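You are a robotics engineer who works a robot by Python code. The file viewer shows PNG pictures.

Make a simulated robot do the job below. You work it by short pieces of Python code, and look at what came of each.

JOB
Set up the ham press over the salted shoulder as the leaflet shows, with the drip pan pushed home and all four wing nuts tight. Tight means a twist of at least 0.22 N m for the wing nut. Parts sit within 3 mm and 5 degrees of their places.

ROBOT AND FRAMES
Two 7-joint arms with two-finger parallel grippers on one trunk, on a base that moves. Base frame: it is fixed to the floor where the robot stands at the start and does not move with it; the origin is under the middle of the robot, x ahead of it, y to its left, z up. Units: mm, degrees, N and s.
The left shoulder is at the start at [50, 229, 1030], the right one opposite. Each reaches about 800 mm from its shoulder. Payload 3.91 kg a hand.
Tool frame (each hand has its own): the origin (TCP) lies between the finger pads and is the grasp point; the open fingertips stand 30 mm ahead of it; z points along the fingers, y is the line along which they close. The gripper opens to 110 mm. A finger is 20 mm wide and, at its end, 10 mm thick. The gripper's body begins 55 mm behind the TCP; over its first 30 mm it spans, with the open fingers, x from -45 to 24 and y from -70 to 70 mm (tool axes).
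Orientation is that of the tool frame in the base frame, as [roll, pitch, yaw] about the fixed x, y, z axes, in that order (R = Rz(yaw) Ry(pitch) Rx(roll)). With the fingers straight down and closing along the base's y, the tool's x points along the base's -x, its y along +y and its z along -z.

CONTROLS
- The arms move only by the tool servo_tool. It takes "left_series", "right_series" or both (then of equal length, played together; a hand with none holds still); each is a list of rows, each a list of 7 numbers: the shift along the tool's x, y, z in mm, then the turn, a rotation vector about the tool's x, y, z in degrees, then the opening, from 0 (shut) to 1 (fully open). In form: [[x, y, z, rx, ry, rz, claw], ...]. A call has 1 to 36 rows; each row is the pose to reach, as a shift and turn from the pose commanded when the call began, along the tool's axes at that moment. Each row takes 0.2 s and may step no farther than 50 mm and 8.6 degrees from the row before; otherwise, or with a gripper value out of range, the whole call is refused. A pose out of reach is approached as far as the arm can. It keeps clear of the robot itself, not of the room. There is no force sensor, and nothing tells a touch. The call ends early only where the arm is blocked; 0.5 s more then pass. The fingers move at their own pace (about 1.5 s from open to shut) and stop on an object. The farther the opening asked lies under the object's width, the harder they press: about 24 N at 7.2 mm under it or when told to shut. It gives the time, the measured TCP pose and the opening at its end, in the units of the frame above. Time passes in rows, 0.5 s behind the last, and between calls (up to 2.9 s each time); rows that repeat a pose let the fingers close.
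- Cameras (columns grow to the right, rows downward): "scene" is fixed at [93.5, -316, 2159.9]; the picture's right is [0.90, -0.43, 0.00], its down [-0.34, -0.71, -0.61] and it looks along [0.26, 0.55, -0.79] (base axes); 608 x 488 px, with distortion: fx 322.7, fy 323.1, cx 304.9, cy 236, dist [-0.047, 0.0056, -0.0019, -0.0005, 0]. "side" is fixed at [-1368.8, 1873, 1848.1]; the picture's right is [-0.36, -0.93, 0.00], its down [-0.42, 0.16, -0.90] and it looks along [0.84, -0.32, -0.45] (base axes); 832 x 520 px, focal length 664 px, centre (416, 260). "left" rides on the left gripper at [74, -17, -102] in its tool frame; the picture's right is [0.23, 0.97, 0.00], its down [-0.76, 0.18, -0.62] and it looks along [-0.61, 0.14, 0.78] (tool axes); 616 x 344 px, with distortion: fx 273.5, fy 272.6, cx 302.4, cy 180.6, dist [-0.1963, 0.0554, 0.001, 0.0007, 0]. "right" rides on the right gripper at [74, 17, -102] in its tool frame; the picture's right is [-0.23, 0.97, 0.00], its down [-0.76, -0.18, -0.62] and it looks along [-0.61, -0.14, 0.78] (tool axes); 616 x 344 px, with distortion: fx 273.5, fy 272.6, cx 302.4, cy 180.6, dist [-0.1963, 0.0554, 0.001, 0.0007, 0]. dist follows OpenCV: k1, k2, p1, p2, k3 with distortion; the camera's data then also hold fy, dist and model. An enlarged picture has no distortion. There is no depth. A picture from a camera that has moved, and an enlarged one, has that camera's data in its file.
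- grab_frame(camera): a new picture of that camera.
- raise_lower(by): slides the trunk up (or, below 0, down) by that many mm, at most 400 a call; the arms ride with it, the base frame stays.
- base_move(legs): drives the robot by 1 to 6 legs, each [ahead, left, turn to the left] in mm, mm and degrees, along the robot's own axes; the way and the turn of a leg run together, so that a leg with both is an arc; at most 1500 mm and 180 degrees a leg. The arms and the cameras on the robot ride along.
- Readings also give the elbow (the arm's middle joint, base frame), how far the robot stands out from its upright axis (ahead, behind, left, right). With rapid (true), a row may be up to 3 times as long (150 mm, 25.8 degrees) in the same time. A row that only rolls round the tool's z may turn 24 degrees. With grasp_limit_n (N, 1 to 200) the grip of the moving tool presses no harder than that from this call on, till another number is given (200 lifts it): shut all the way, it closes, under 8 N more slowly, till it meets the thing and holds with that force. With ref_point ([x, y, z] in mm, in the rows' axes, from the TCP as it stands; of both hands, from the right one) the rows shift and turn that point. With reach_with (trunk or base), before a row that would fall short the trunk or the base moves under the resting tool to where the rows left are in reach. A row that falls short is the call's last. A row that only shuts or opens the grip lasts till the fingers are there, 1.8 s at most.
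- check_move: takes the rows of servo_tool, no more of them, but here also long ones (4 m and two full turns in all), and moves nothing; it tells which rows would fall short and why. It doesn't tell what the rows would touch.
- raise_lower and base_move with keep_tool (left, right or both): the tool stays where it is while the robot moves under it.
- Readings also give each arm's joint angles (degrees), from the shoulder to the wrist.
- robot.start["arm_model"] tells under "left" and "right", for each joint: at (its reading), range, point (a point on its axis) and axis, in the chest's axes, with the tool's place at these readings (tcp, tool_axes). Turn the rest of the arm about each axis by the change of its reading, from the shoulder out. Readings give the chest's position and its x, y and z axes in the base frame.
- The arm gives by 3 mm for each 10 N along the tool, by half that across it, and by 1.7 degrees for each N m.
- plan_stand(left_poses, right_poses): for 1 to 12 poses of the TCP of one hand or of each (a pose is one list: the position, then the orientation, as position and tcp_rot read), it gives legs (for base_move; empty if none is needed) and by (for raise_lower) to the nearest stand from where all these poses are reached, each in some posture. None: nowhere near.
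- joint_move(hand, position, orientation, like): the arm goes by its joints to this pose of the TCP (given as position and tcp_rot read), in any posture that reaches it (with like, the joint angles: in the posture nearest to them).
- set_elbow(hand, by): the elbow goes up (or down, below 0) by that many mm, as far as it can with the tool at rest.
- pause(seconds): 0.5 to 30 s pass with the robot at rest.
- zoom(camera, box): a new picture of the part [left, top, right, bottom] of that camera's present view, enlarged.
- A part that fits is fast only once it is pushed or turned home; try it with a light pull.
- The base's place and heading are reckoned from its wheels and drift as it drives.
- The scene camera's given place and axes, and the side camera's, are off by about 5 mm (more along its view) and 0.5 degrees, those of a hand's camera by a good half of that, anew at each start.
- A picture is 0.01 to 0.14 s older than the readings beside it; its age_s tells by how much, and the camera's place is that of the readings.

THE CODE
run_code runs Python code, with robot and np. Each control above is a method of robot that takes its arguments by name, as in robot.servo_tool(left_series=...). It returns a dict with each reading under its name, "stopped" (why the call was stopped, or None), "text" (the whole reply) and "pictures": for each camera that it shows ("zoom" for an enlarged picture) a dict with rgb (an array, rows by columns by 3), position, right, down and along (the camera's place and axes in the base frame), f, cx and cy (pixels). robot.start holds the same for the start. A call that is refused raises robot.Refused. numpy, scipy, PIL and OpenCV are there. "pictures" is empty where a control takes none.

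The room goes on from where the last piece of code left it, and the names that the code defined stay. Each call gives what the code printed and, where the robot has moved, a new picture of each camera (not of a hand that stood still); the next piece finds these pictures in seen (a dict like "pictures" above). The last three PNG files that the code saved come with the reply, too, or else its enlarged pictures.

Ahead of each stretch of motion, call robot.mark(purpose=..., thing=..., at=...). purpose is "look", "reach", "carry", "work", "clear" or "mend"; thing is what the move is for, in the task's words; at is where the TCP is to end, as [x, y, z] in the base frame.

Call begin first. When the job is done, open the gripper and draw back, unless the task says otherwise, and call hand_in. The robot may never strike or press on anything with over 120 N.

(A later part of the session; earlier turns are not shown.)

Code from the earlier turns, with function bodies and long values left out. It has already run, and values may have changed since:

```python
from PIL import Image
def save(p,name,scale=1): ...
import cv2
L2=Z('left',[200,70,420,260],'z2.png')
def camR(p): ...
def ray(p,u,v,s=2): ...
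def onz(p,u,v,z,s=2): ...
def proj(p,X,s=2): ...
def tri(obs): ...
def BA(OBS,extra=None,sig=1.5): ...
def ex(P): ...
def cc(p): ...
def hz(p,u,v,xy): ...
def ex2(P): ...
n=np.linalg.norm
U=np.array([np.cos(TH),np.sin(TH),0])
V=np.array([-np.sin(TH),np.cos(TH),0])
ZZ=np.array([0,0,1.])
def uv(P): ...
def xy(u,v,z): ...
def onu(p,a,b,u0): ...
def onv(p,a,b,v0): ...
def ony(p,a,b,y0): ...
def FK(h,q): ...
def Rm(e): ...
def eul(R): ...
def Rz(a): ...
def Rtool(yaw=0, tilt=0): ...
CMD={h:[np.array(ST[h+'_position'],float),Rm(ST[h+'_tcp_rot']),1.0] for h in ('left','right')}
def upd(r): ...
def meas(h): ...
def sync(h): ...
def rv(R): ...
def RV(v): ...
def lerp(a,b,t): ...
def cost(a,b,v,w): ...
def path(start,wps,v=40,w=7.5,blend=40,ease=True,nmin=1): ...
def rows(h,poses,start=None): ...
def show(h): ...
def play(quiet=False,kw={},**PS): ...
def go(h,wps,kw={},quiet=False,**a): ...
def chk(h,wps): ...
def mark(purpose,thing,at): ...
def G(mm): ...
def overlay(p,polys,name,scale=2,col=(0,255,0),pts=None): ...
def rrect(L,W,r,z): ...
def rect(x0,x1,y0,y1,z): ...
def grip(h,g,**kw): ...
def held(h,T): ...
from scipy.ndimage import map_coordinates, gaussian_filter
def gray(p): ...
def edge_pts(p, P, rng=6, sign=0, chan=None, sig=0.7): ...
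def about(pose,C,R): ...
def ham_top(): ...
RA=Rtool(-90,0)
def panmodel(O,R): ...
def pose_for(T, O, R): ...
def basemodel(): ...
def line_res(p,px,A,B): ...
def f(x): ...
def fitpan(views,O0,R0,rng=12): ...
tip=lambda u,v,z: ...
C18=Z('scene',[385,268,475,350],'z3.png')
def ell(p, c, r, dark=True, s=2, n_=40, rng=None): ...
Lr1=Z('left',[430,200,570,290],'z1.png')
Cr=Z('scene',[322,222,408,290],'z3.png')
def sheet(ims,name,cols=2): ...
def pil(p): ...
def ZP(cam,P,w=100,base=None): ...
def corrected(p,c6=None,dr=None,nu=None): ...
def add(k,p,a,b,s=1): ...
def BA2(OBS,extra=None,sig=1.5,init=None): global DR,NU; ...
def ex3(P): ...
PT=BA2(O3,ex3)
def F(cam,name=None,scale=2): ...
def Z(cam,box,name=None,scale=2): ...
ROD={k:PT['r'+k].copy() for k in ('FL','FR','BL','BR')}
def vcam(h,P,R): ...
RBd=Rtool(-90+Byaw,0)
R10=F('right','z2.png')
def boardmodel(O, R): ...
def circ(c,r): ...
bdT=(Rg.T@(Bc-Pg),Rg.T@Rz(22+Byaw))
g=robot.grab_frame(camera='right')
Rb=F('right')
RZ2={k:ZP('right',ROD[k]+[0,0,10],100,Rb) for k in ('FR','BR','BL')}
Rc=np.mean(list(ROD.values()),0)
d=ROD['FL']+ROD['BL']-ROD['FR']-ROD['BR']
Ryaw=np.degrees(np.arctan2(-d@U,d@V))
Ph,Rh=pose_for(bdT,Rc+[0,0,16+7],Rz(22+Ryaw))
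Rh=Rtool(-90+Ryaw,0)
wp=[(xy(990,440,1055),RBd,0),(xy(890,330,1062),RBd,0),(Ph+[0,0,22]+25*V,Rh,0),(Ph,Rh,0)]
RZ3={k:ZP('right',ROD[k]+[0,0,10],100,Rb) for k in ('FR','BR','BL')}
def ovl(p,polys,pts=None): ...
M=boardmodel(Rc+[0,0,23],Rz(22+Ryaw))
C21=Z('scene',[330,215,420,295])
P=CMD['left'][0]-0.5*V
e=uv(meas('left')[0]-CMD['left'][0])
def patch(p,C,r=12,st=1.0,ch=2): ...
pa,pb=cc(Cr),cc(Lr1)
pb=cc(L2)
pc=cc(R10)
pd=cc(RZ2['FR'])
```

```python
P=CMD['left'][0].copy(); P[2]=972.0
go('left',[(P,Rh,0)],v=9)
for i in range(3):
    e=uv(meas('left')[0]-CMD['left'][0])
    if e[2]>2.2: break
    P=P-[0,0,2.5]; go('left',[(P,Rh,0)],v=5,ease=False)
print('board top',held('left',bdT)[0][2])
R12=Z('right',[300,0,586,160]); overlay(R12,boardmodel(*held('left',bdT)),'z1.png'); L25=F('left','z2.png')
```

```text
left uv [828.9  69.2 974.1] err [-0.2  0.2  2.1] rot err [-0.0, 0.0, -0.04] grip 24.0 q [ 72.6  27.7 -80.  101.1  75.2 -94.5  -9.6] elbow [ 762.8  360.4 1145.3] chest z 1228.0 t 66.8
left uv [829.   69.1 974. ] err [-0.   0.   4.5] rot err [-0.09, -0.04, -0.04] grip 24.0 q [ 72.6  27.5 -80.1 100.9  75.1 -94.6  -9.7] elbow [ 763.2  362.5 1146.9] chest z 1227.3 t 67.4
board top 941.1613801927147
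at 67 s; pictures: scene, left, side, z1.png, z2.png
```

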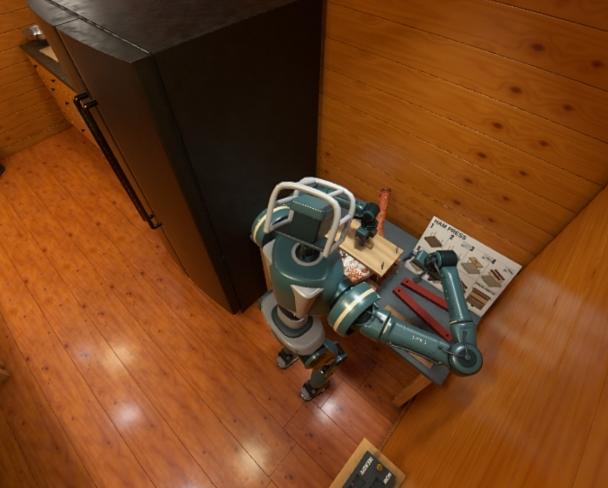

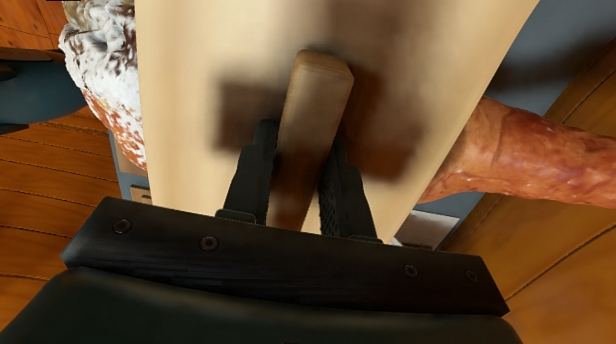

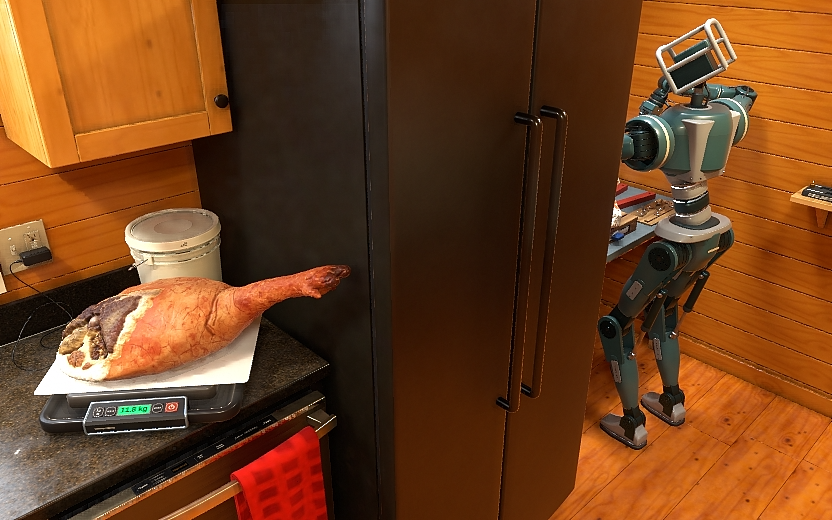

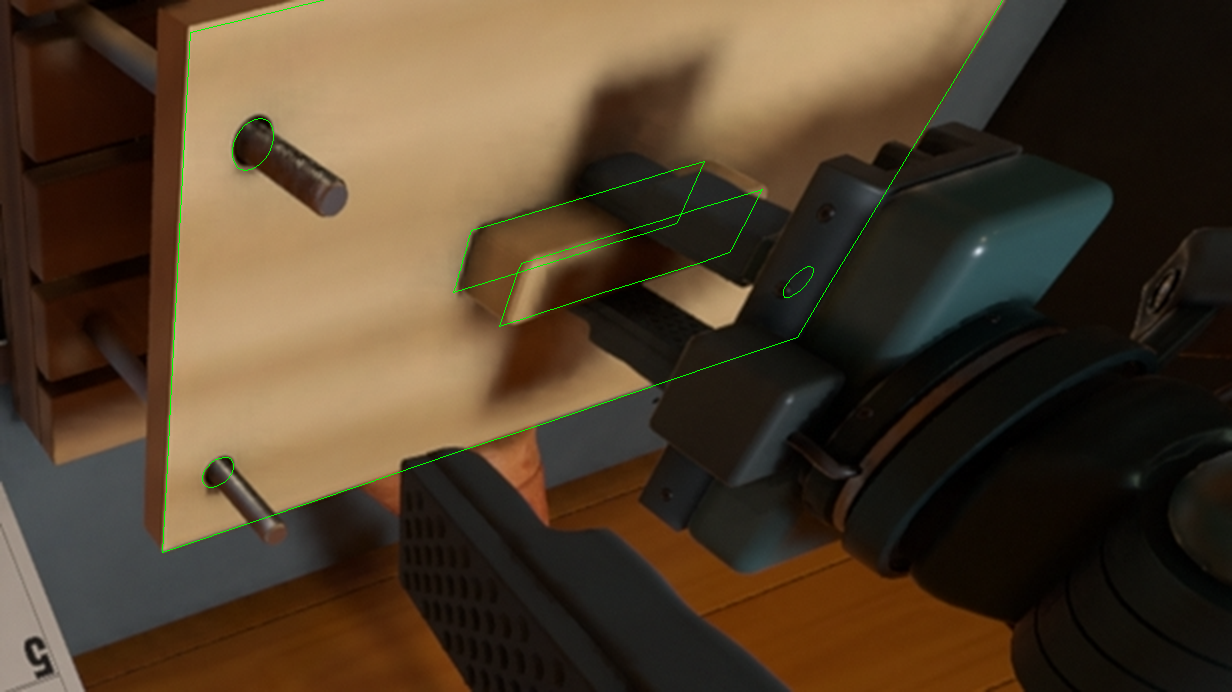

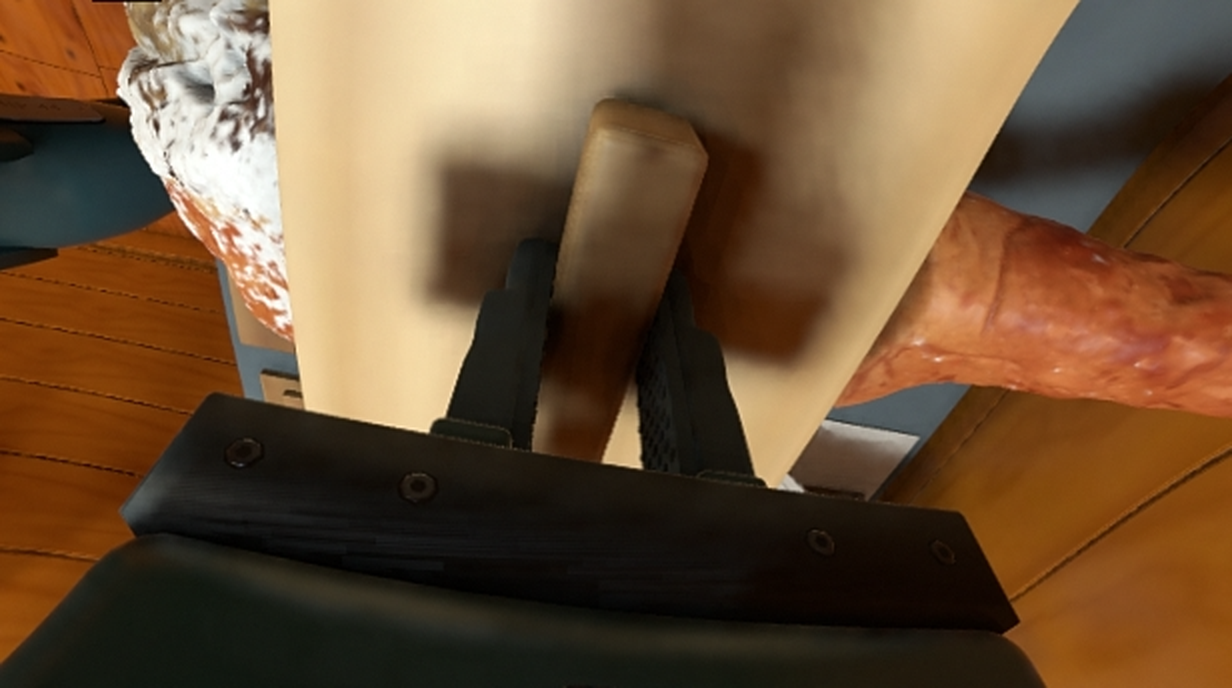

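```python
B1=[PT['bar1L'],PT['bar1R']]; B2=[PT['bar2L'],onz(cc(C18),992.6,539.7,785.7)]
def barpose(B): c=(B[0]+B[1])/2; d=B[0]-B[1]; return c,np.degrees(np.arctan2(-d@U,d@V)),n(d)
def barmodel(O,R,w=34): return [O+p@R.T for p in (rect(-w/2,w/2,-165,165,0),rect(-w/2,w/2,-165,165,-26),circ([0,142.2,0],6.75),circ([0,-142.2,0],6.75))]
c1,y1,l1=barpose(B1); c2,y2,l2=barpose(B2); print(uv(c1),y1,l1,uv(c2),y2,l2)
R13=Z('right',[20,0,290,150]); overlay(R13,barmodel(c1,Rz(22+y1))+barmodel(c2,Rz(22+y2)),'z1.png')
Plo=xy(880,385,1085); Rlo=Rtool(-95,25)
print([proj(vcam('left',Plo,Rlo),ROD[k]+[0,0,20],1).round() for k in ROD])
Rb1=Rtool(-90+y1,0); c1xy=c1*[1,1,0]
wl=[(CMD['left'][0]+[0,0,75],Rh,G(50)),(xy(850,220,1075),Rtool(-92,10),G(90)),(Plo,Rlo,1)]
wr=[(xy(780,-290,980),Rtool(-60,0),G(70)),(c1xy+[0,0,850],Rb1,G(58))]
chk('left',wl); chk('right',wr+[(c1xy+[0,0,795],Rb1,G(58)),(c1xy+[0,0,1030],Rb1,0),(xy(887,70,1060),RA,0),(xy(887,70,976),RA,0)]);
```

```text
[ 797.1 -314.6  785.7] -9.89131242785406 284.4626962439215 [ 902.1 -320.   785.7] 4.973926222236568 284.5411421295611
[array([198., 169.]), array([227., 233.]), array([297., 184.]), array([281., 241.])]
every row is in reach
right hand would fall short: row 5, 6 (row 5: the arm would meet the other arm; short by 68.0 mm and 1.0 degrees; the last pose is in reach with the trunk moved by -300.0 mm; with reach_with the robot looks for a place from which the rows are in reach)
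at 67 s; pictures: scene, side, z1.png
```

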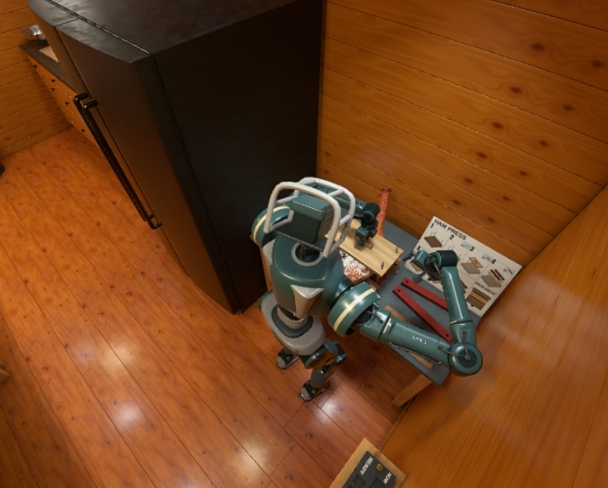

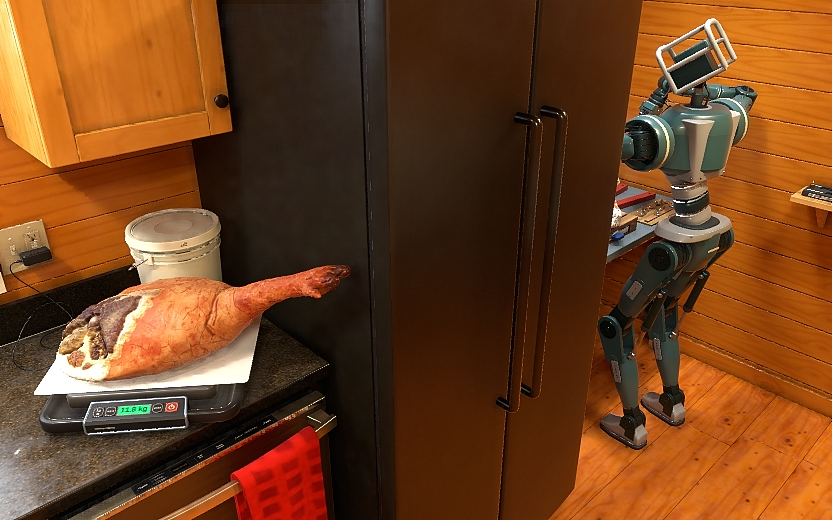

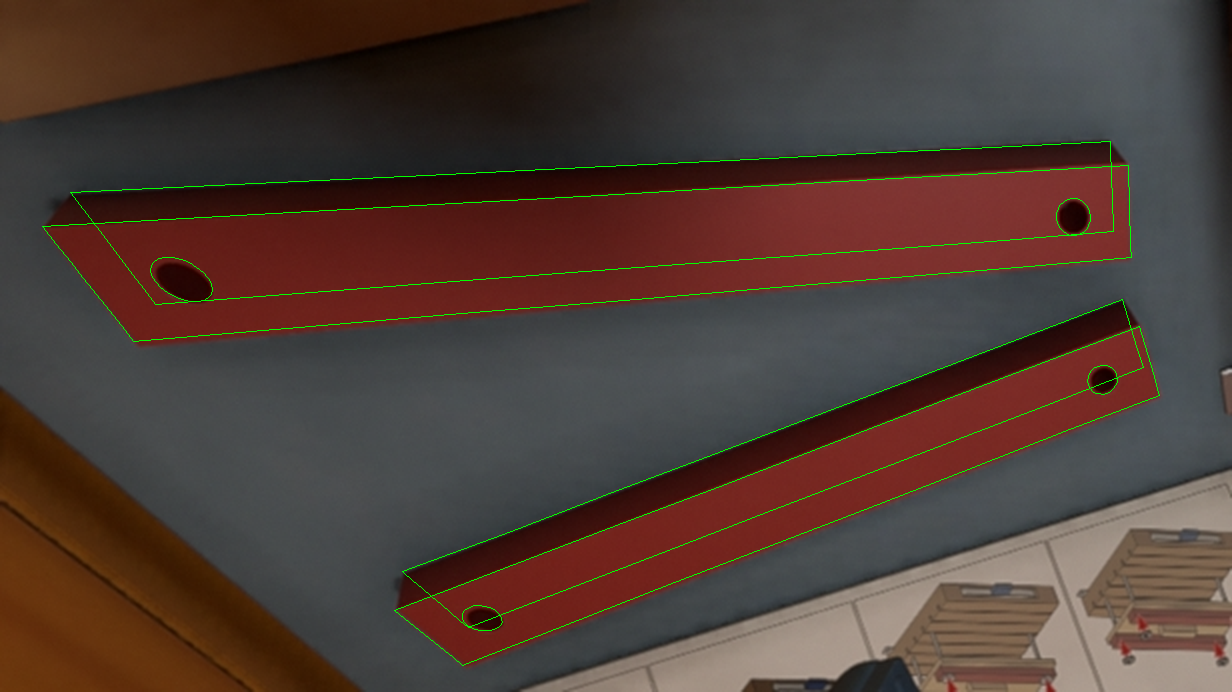

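```python
mark('clear','pressing board',xy(870,375,1100))
play(left=[[CMD['left'][0]+[0,0,3],Rh,G(46)]])
Plo=xy(870,375,1100)
wl=[(CMD['left'][0]+[0,0,80],Rh,G(50)),(xy(850,220,1085),Rtool(-92,10),G(90)),(Plo,Rlo,1)]
pl=path(CMD['left'],wl,v=36,blend=40); pr=path(CMD['right'],wr,v=36,w=8,blend=60)
mark('reach','bar',c1xy+[0,0,795])
play(left=pl,right=pr)
R14=F('right'); overlay(R14,barmodel(c1,Rz(22+y1)),'z1.png')
L26=Z('left',[150,80,400,230]); overlay(L26,[circ(ROD[k],4) for k in ROD]+boardmodel(Rc*[1,1,0]+[0,0,941],Rz(22+Ryaw)),'z2.png')
```

```text
left uv [830.5  67.4 975.5] err [ 1.5 -1.7  3. ] rot err [-0.09, -0.04, -0.04] grip 46.0 q [ 72.6  27.5 -80.  100.9  75.2 -94.6  -9.8] elbow [ 760.4  358.6 1147.1] chest z 1227.2 t 68.2
left uv [ 870.3  376.5 1102.5] err [0.3 1.5 2.5] rot err [-0.29, -0.09, 0.1] grip 109.1 q [ 71.   77.2 -59.4  94.4 110.3 -92.9 -66.9] elbow [ 600.9  560.3 1213.4] chest z 1229.2 t 71.8
right uv [ 799.5 -316.   852.1] err [ 2.4 -1.4  2.1] rot err [0.2, 0.04, -0.21] grip 57.8 q [  77.8   52.2 -107.2   88.9  -97.7   63.1  -49.4] elbow [ 559.7 -434.6 1179. ] chest z 1229.2 t 71.8
at 72 s; pictures: scene, right, left, side, z1.png, z2.png
```

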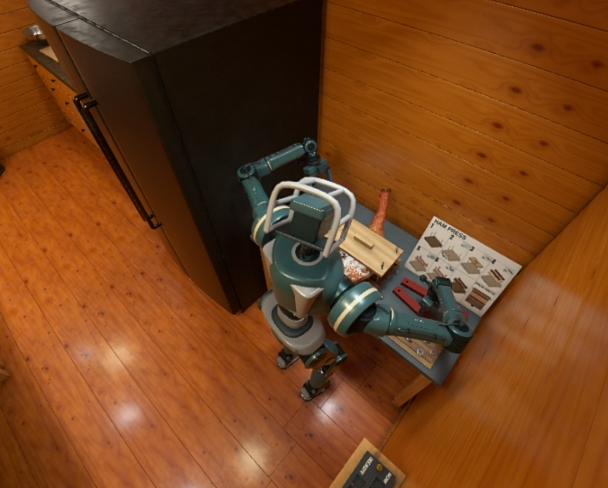

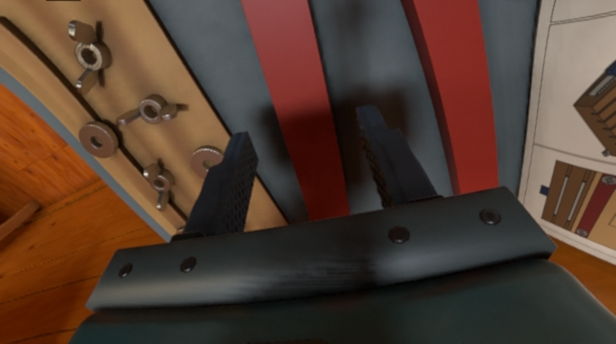

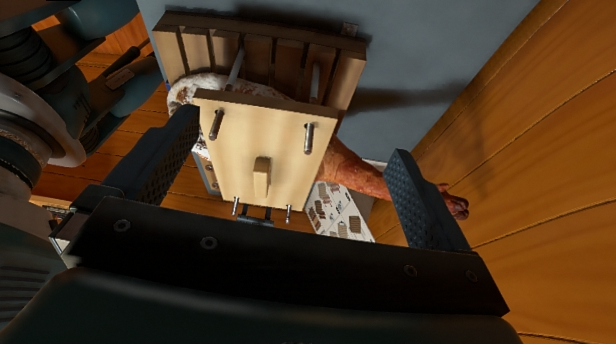

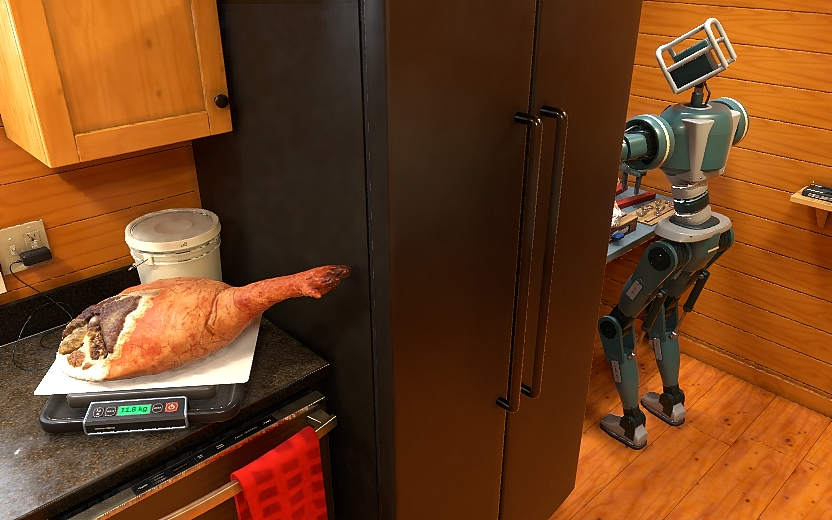

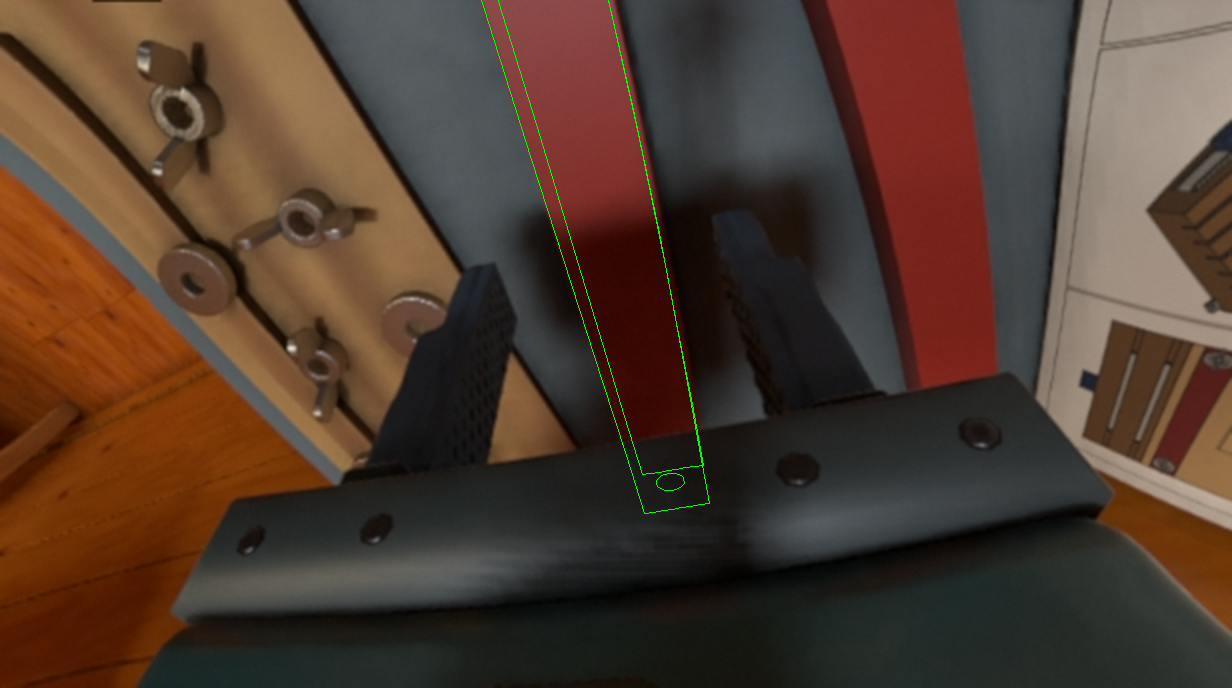

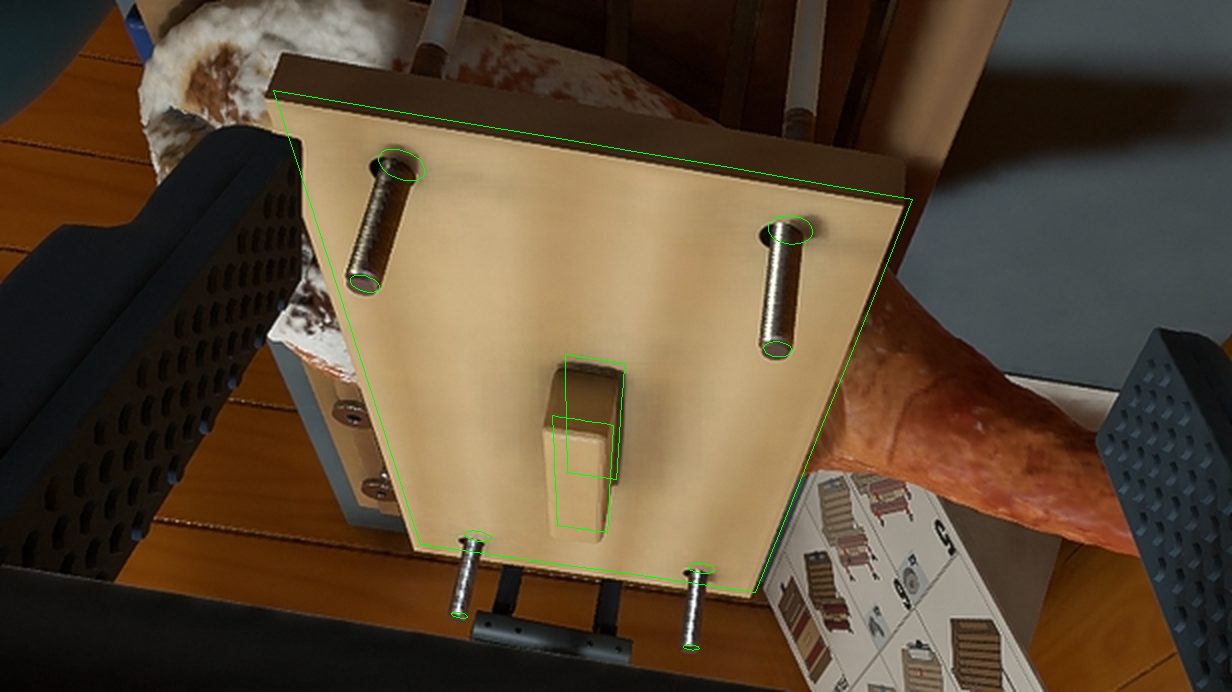

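```python
def barmodel(O,R,w=36): return [O+p@R.T for p in (rect(-w/2,w/2,-165,165,0),rect(-w/2,w/2,-165,165,-26),circ([0,142.2,0],6.5),circ([0,-142.2,0],6.5))]
CMD['right'][0]=meas('right')[0]
go('right',[(c1xy+0.4*U+[0,0,795.5],Rb1,G(56))],v=22)
Pb,Rb_=meas('right')
grip('right',0)
Pg,Rg=meas('right'); T=(Rg.T@(c1-Pg),np.eye(3)); print(T[0])
brT=(np.array([T[0][0],0,T[0][2]]),RA.T@Rz(22))
R15=F('right'); overlay(R15,barmodel(*held('right',brT)),'z1.png')
tgt=(ROD['BL']+ROD['BR'])/2
Ph,Rh=pose_for(brT,tgt+[0,0,26+7],Rz(22+Ryaw)); print(uv(Ph))
mark('carry','bar',Ph-[0,0,50])
CMD['right'][0]=Pg
wp=[(xy(815,-314,1045),Rtool(-94,0),0),(Ph+[0,0,20]-40*V,Rh,0),(Ph,Rh,0)]
chk('right',wp)
go('right',wp,v=38,blend=45)
L27=Z('left',[230,100,370,230]); M=barmodel(tgt+[0,0,33],Rz(22+Ryaw)); overlay(L27,M+[circ(ROD[k],4) for k in ROD],'z2.png')
C22=Z('scene',[335,210,420,285]); overlay(C22,M,'z3.png')
```

```text
right uv [ 797.6 -313.3  795.1] err [ 0.1  1.3 -0.4] rot err [0.2, 0.04, -0.11] grip 56.7 q [  71.1   48.1 -107.9   82.   -99.6   56.9  -50.4] elbow [ 568.5 -420.9 1148.4] chest z 1229.2 t 73.2
right uv [ 797.9 -313.2  795.2] err [ 0.3  1.4 -0.3] rot err [0.2, 0.04, -0.11] grip 35.6 q [  71.1   48.1 -107.9   82.   -99.6   56.9  -50.4] elbow [ 568.5 -420.9 1148.4] chest z 1229.2 t 74.0
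[-1.6 -0.5  9.5]
[ 887.6   72.2 1026.3]
every row is in reach
right uv [ 888.4   70.8 1028.1] err [ 0.8 -1.3  1.8] rot err [0.22, -0.02, -0.14] grip 35.6 q [ 92.3  -5.4 -96.   61.7 -84.9  85.4 -31.9] elbow [ 709.6 -175.  1239.7] chest z 1228.7 t 78.2
at 78 s; pictures: scene, right, side, z1.png, z2.png, z3.png
```

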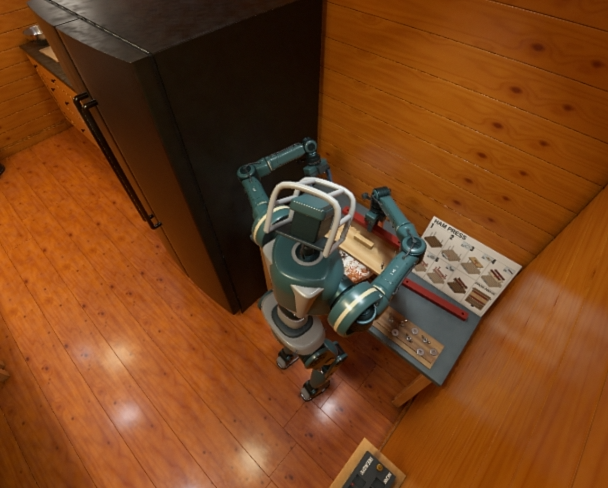

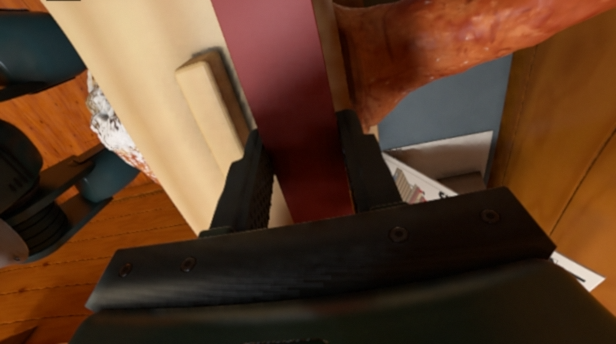

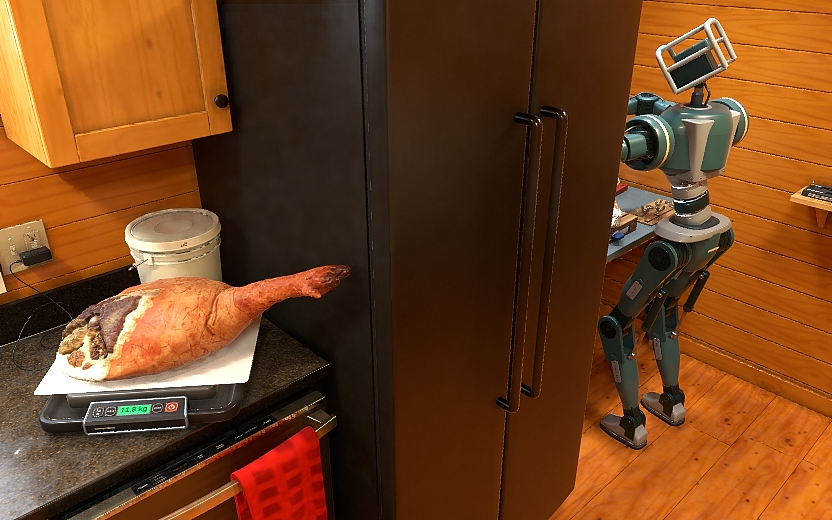

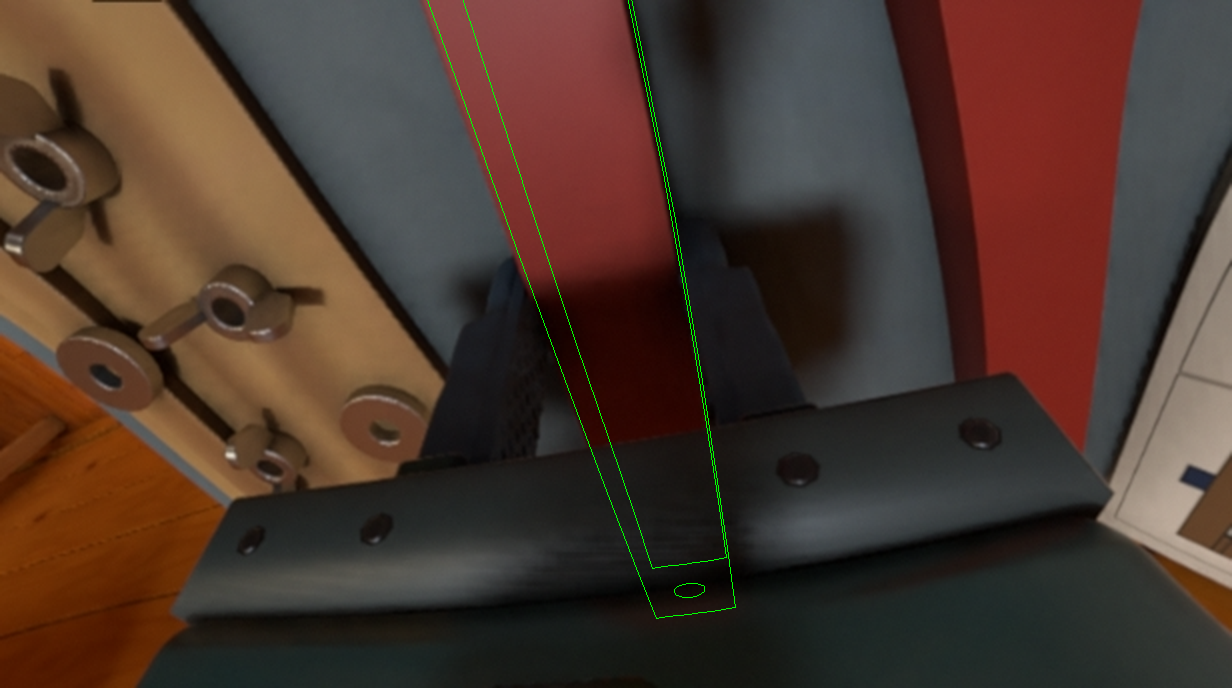

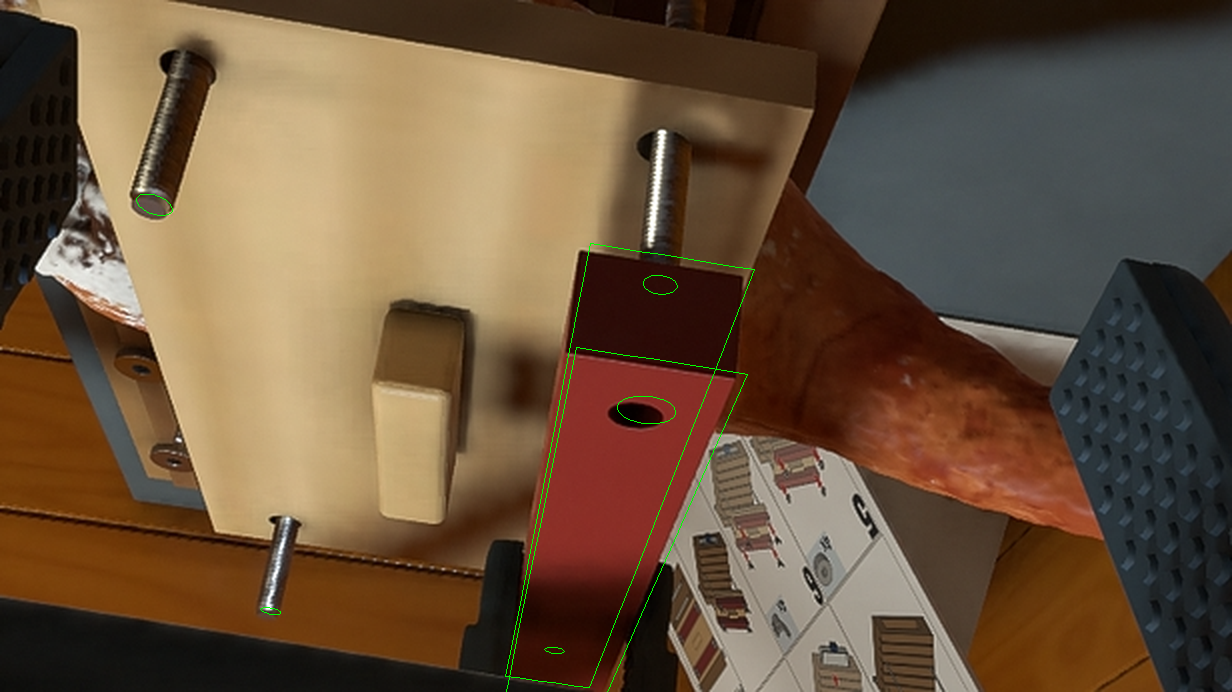

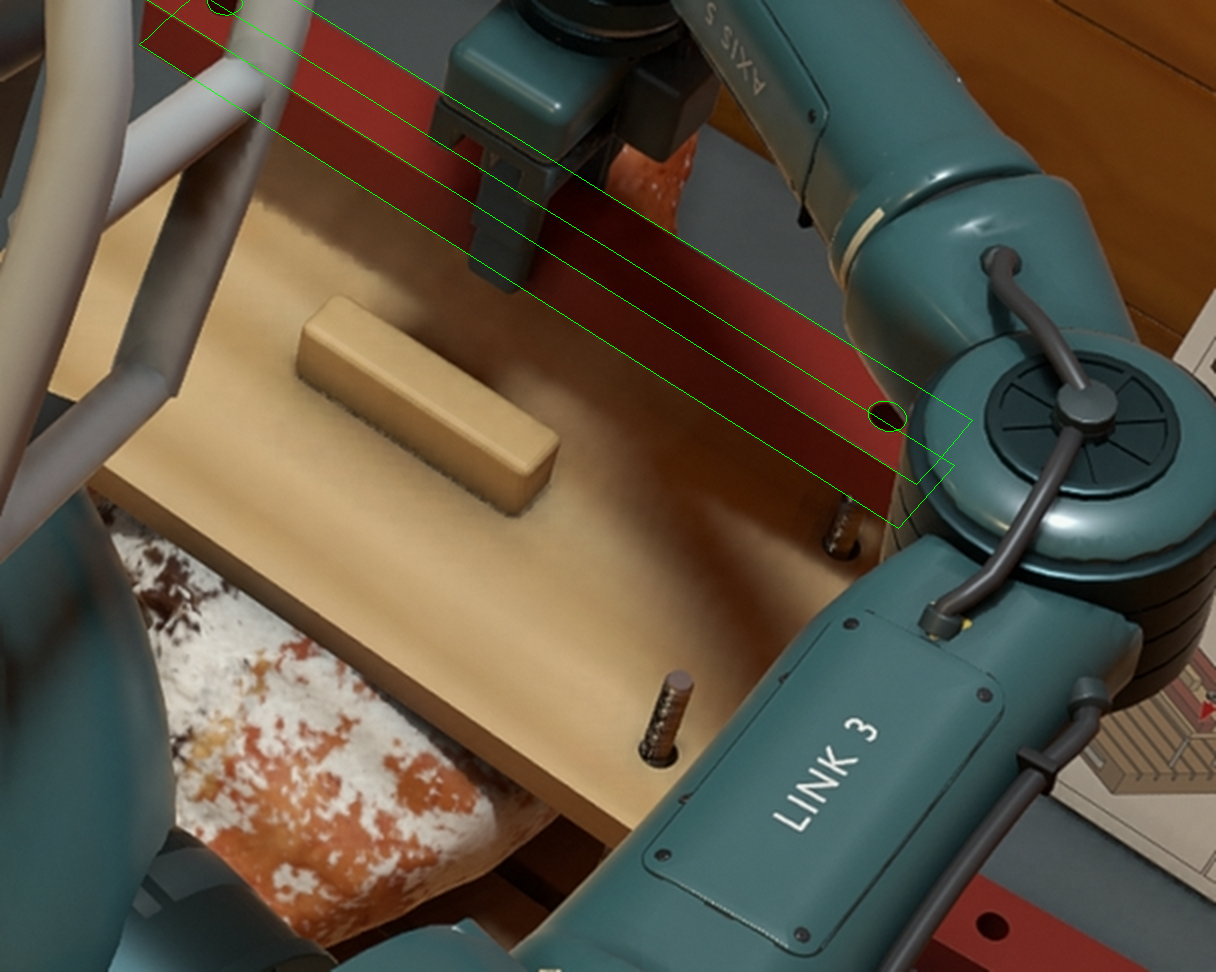

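```python
def redhole(p,P,r=6.5,s=1):
    # centre of a dark hole in a red face, near the projection of P
    q=cc(p); c=proj(q,P,1); R_=r*q['f']/n(P-q['position'])
    im=np.array(p['rgb']).astype(float)[:,:,0]; x0,y0=int(c[0]-2.2*R_),int(c[1]-2.2*R_); x0=max(x0,0); y0=max(y0,0)
    sub=im[y0:int(c[1]+2.2*R_),x0:int(c[0]+2.2*R_)]; sub4=cv2.resize(sub,None,fx=4,fy=4,interpolation=cv2.INTER_CUBIC)
    th=(np.median(sub4)+np.percentile(sub4,2))/2; m=(sub4<th).astype(np.uint8); N_,lab,st,cen=cv2.connectedComponentsWithStats(m)
    best=min(range(1,N_),key=lambda i:n(cen[i]/4+[x0,y0]-c)+(1e3 if st[i,4]<0.3*16*R_*R_ else 0))
    cnt=max(cv2.findContours((lab==best).astype(np.uint8),cv2.RETR_EXTERNAL,cv2.CHAIN_APPROX_NONE)[0],key=len); (a,b),ax,an=cv2.fitEllipse(cnt)
    return np.array([(a+.5)/4+x0,(b+.5)/4+y0]),np.array(ax)/4/R_*r
zt=held('right',brT)[0][2]; print(zt)
Sb=F('scene'); Lb2=F('left')
pl_=ZP('left',ROD['BL']+[0,0,34],100,Lb2); ps=ZP('scene',ROD['BR']+[0,0,34],60,Sb); ps2=ZP('scene',ROD['BL']+[0,0,34],60,Sb)
for p,k in ((pl_,'BL'),(ps,'BR'),(ps2,'BL')):
    c,ax=redhole(p,ROD[k]+[0,0,zt-984]); print(p['cam'],k,c,ax,uv(onz(cc(p),*c,zt,1)-ROD[k]))
M=barmodel(tgt*[1,1,0]+[0,0,zt],Rz(22+Ryaw))
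overlay(pl_,M+[circ(ROD['BL'],4)],'z1.png'); overlay(ps,M+[circ(ROD['FR'],4)],'z2.png'); overlay(ps2,M,'z3.png')
```

```text
1018.6360719457198
left BL [294.6 175.9] [ 5.5 12. ] [-2.4 -0.1 34.8]
scene BR [301.5 244.9] [ 8.6 12.1] [-2.  -0.5 34.7]
scene BL [302.1 246.5] [ 8.9 11.9] [-2.4 -1.  34.8]
at 78 s; pictures: z1.png, z2.png, z3.png
```

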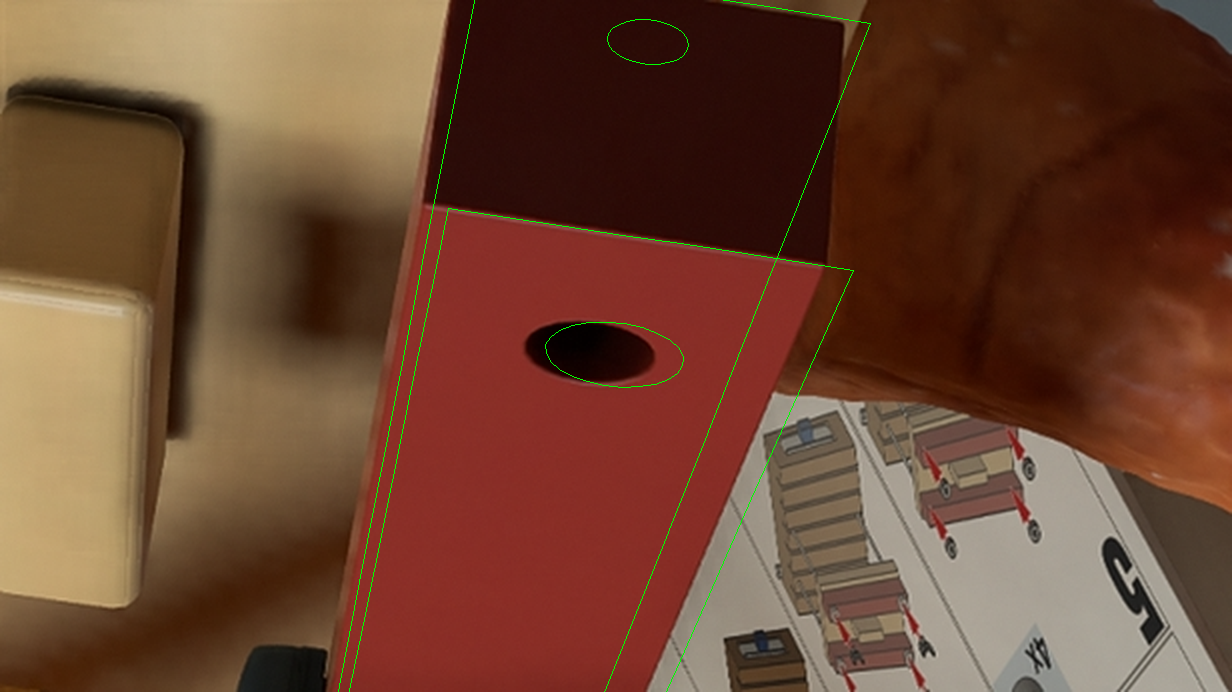

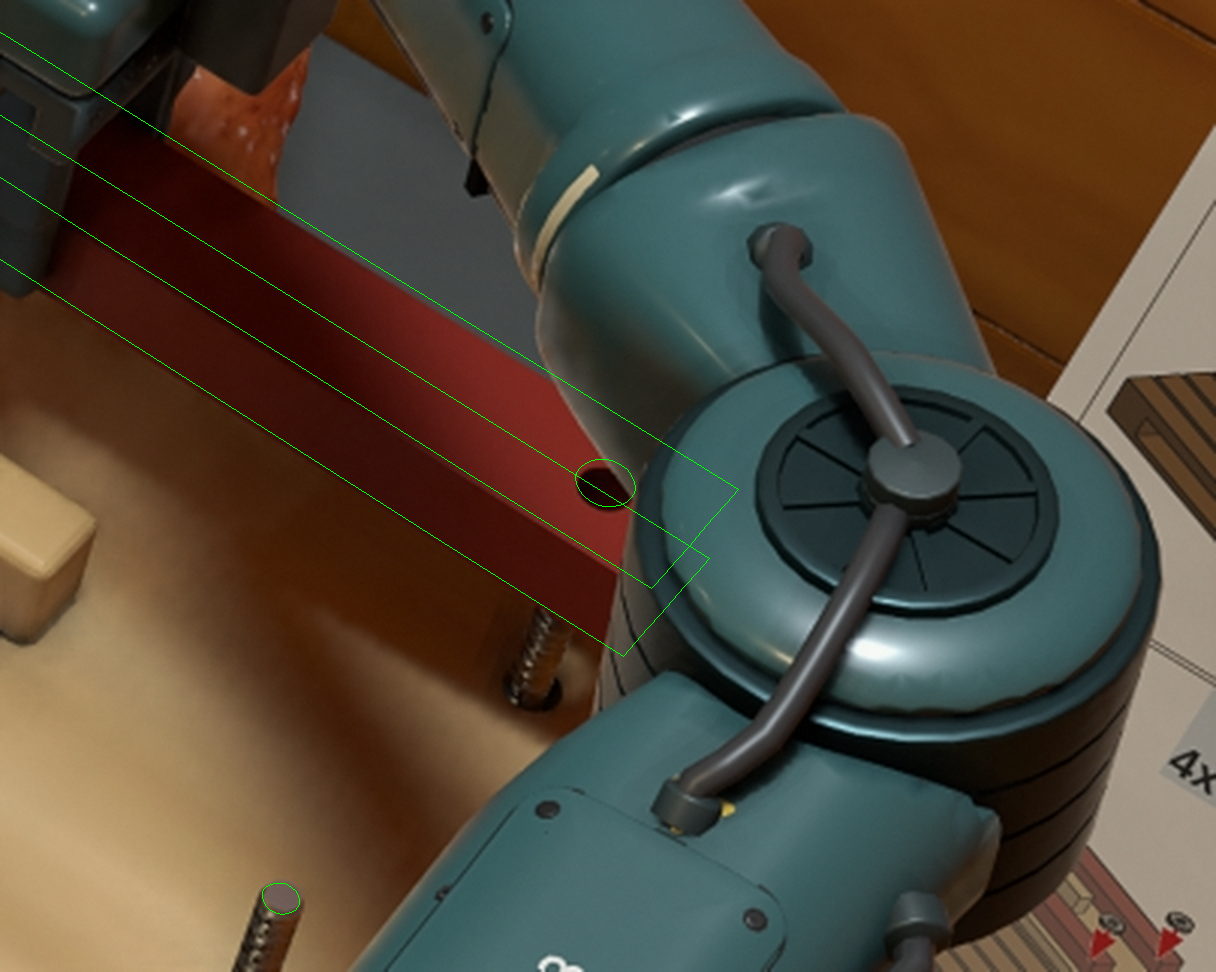

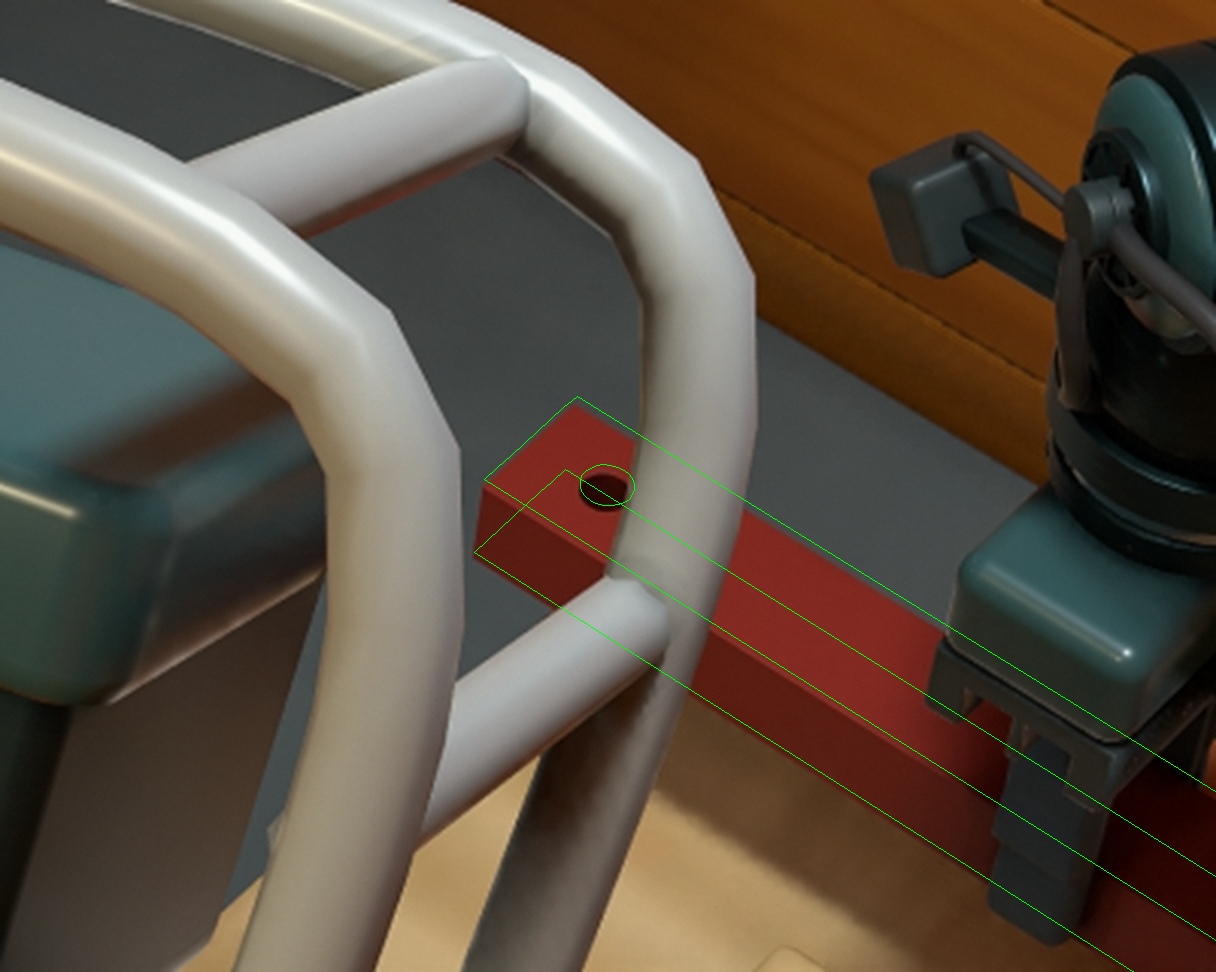

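```python
def dv(a,b,c): return U*a+V*b+ZZ*c
def barcheck(ks,views):
    zt=held('right',brT)[0][2]; out=[]
    for cam,k in views:
        p=ZP(cam,ROD[k]+[0,0,zt-984],100 if cam!='scene' else 60,Lb2 if cam=='left' else Sb)
        c,ax=redhole(p,ROD[k]+[0,0,zt-984],6); e=uv(onz(cc(p),*c,zt,1)-ROD[k]); print(cam,k,ax,e); out.append((p,e))
    return out
go('right',[(CMD['right'][0]+dv(2.2,0.3,-5),Rh,0)],nmin=2)
o=barcheck(None,(('left','BL'),('scene','BL'),('scene','BR')))
```

```text
right uv [ 888.9   73.4 1022.6] err [-0.9  0.9  1.3] rot err [0.28, 0.11, -0.14] grip 35.6 q [ 91.8  -6.  -96.3  60.7 -85.2  85.  -32.3] elbow [ 711.8 -170.  1237.1] chest z 1228.7 t 78.9
left BL [ 5.7 12.1] [-1.1  1.6 29.3]
scene BL [ 8.8 12.3] [-0.6  0.7 29.3]
scene BR [ 7.8 11.3] [-0.7  1.5 29.2]
at 79 s; pictures: scene, right, side, 224_zoom.png, 225_zoom.png, 226_zoom.png
```

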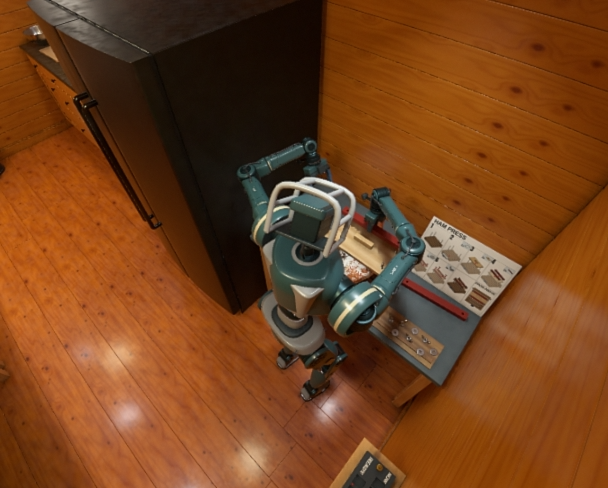

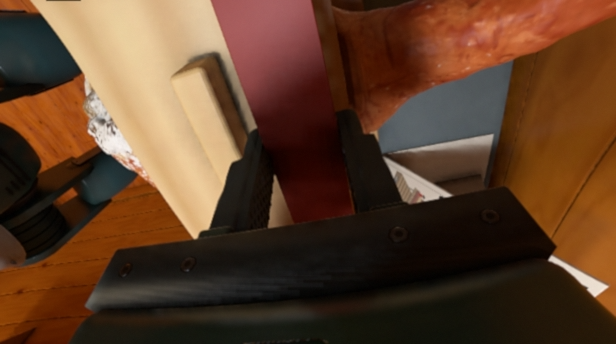

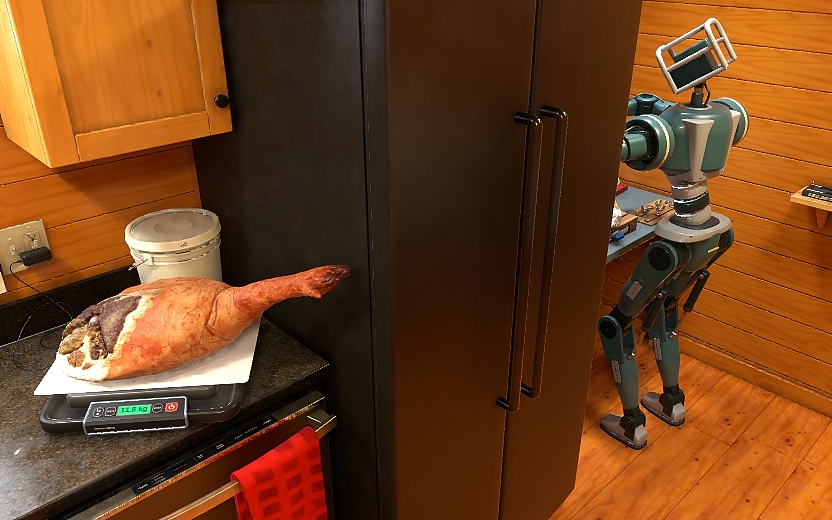

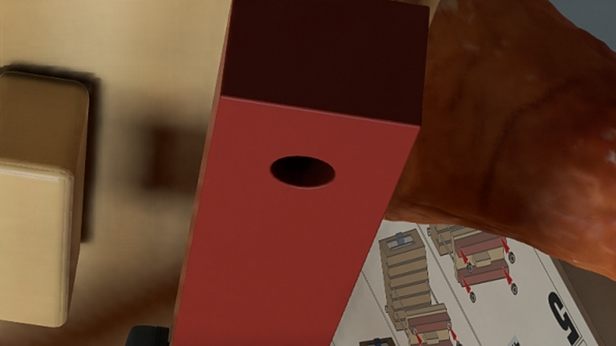

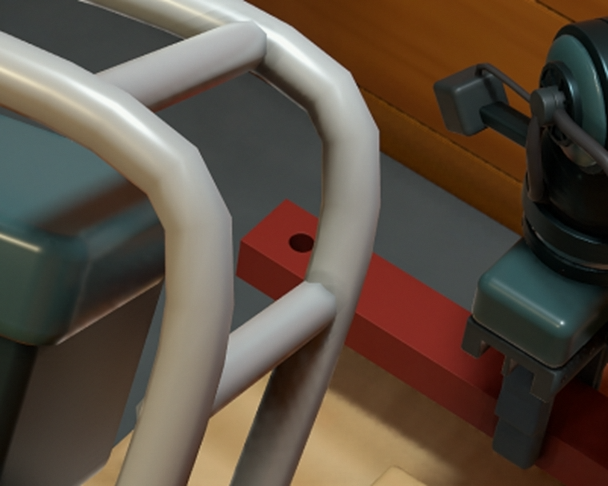

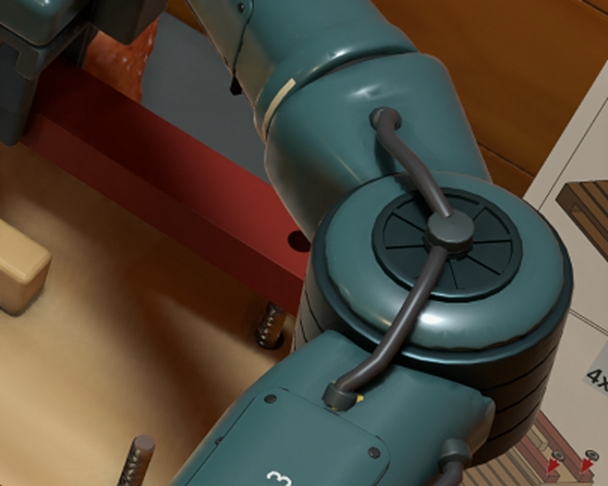

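```python
P=CMD['right'][0]+dv(0.7,-0.8,0)
play(right=[[P-[0,0,1.5],Rh,0],[P-[0,0,5],Rh,0],[P-[0,0,10],Rh,0]])
e=uv(meas('right')[0]-CMD['right'][0])
L28=Z('left',[230,100,370,230],'z1.png')
if e[2]<3.2:
    P2=P.copy(); P2[2]=973.5
    go('right',[(P2,Rh,0)],v=9)
    L29=Z('left',[230,100,370,230],'z2.png')
```

```text
right uv [ 890.9   70.4 1014.3] err [ 0.4 -1.3  3. ] rot err [0.24, 0.2, -0.04] grip 35.6 q [ 90.9  -5.9 -96.8  60.7 -85.7  84.1 -32.4] elbow [ 711.4 -170.3 1231.2] chest z 1228.7 t 79.8
right uv [889.7  72.1 978. ] err [-0.8  0.4  4.5] rot err [0.15, 0.17, -0.14] grip 35.6 q [ 87.4  -6.8 -98.8  58.8 -87.6  81.2 -33. ] elbow [ 711.5 -165.2 1211.6] chest z 1229.5 t 81.1
at 81 s; pictures: scene, right, side, z1.png, z2.png
```

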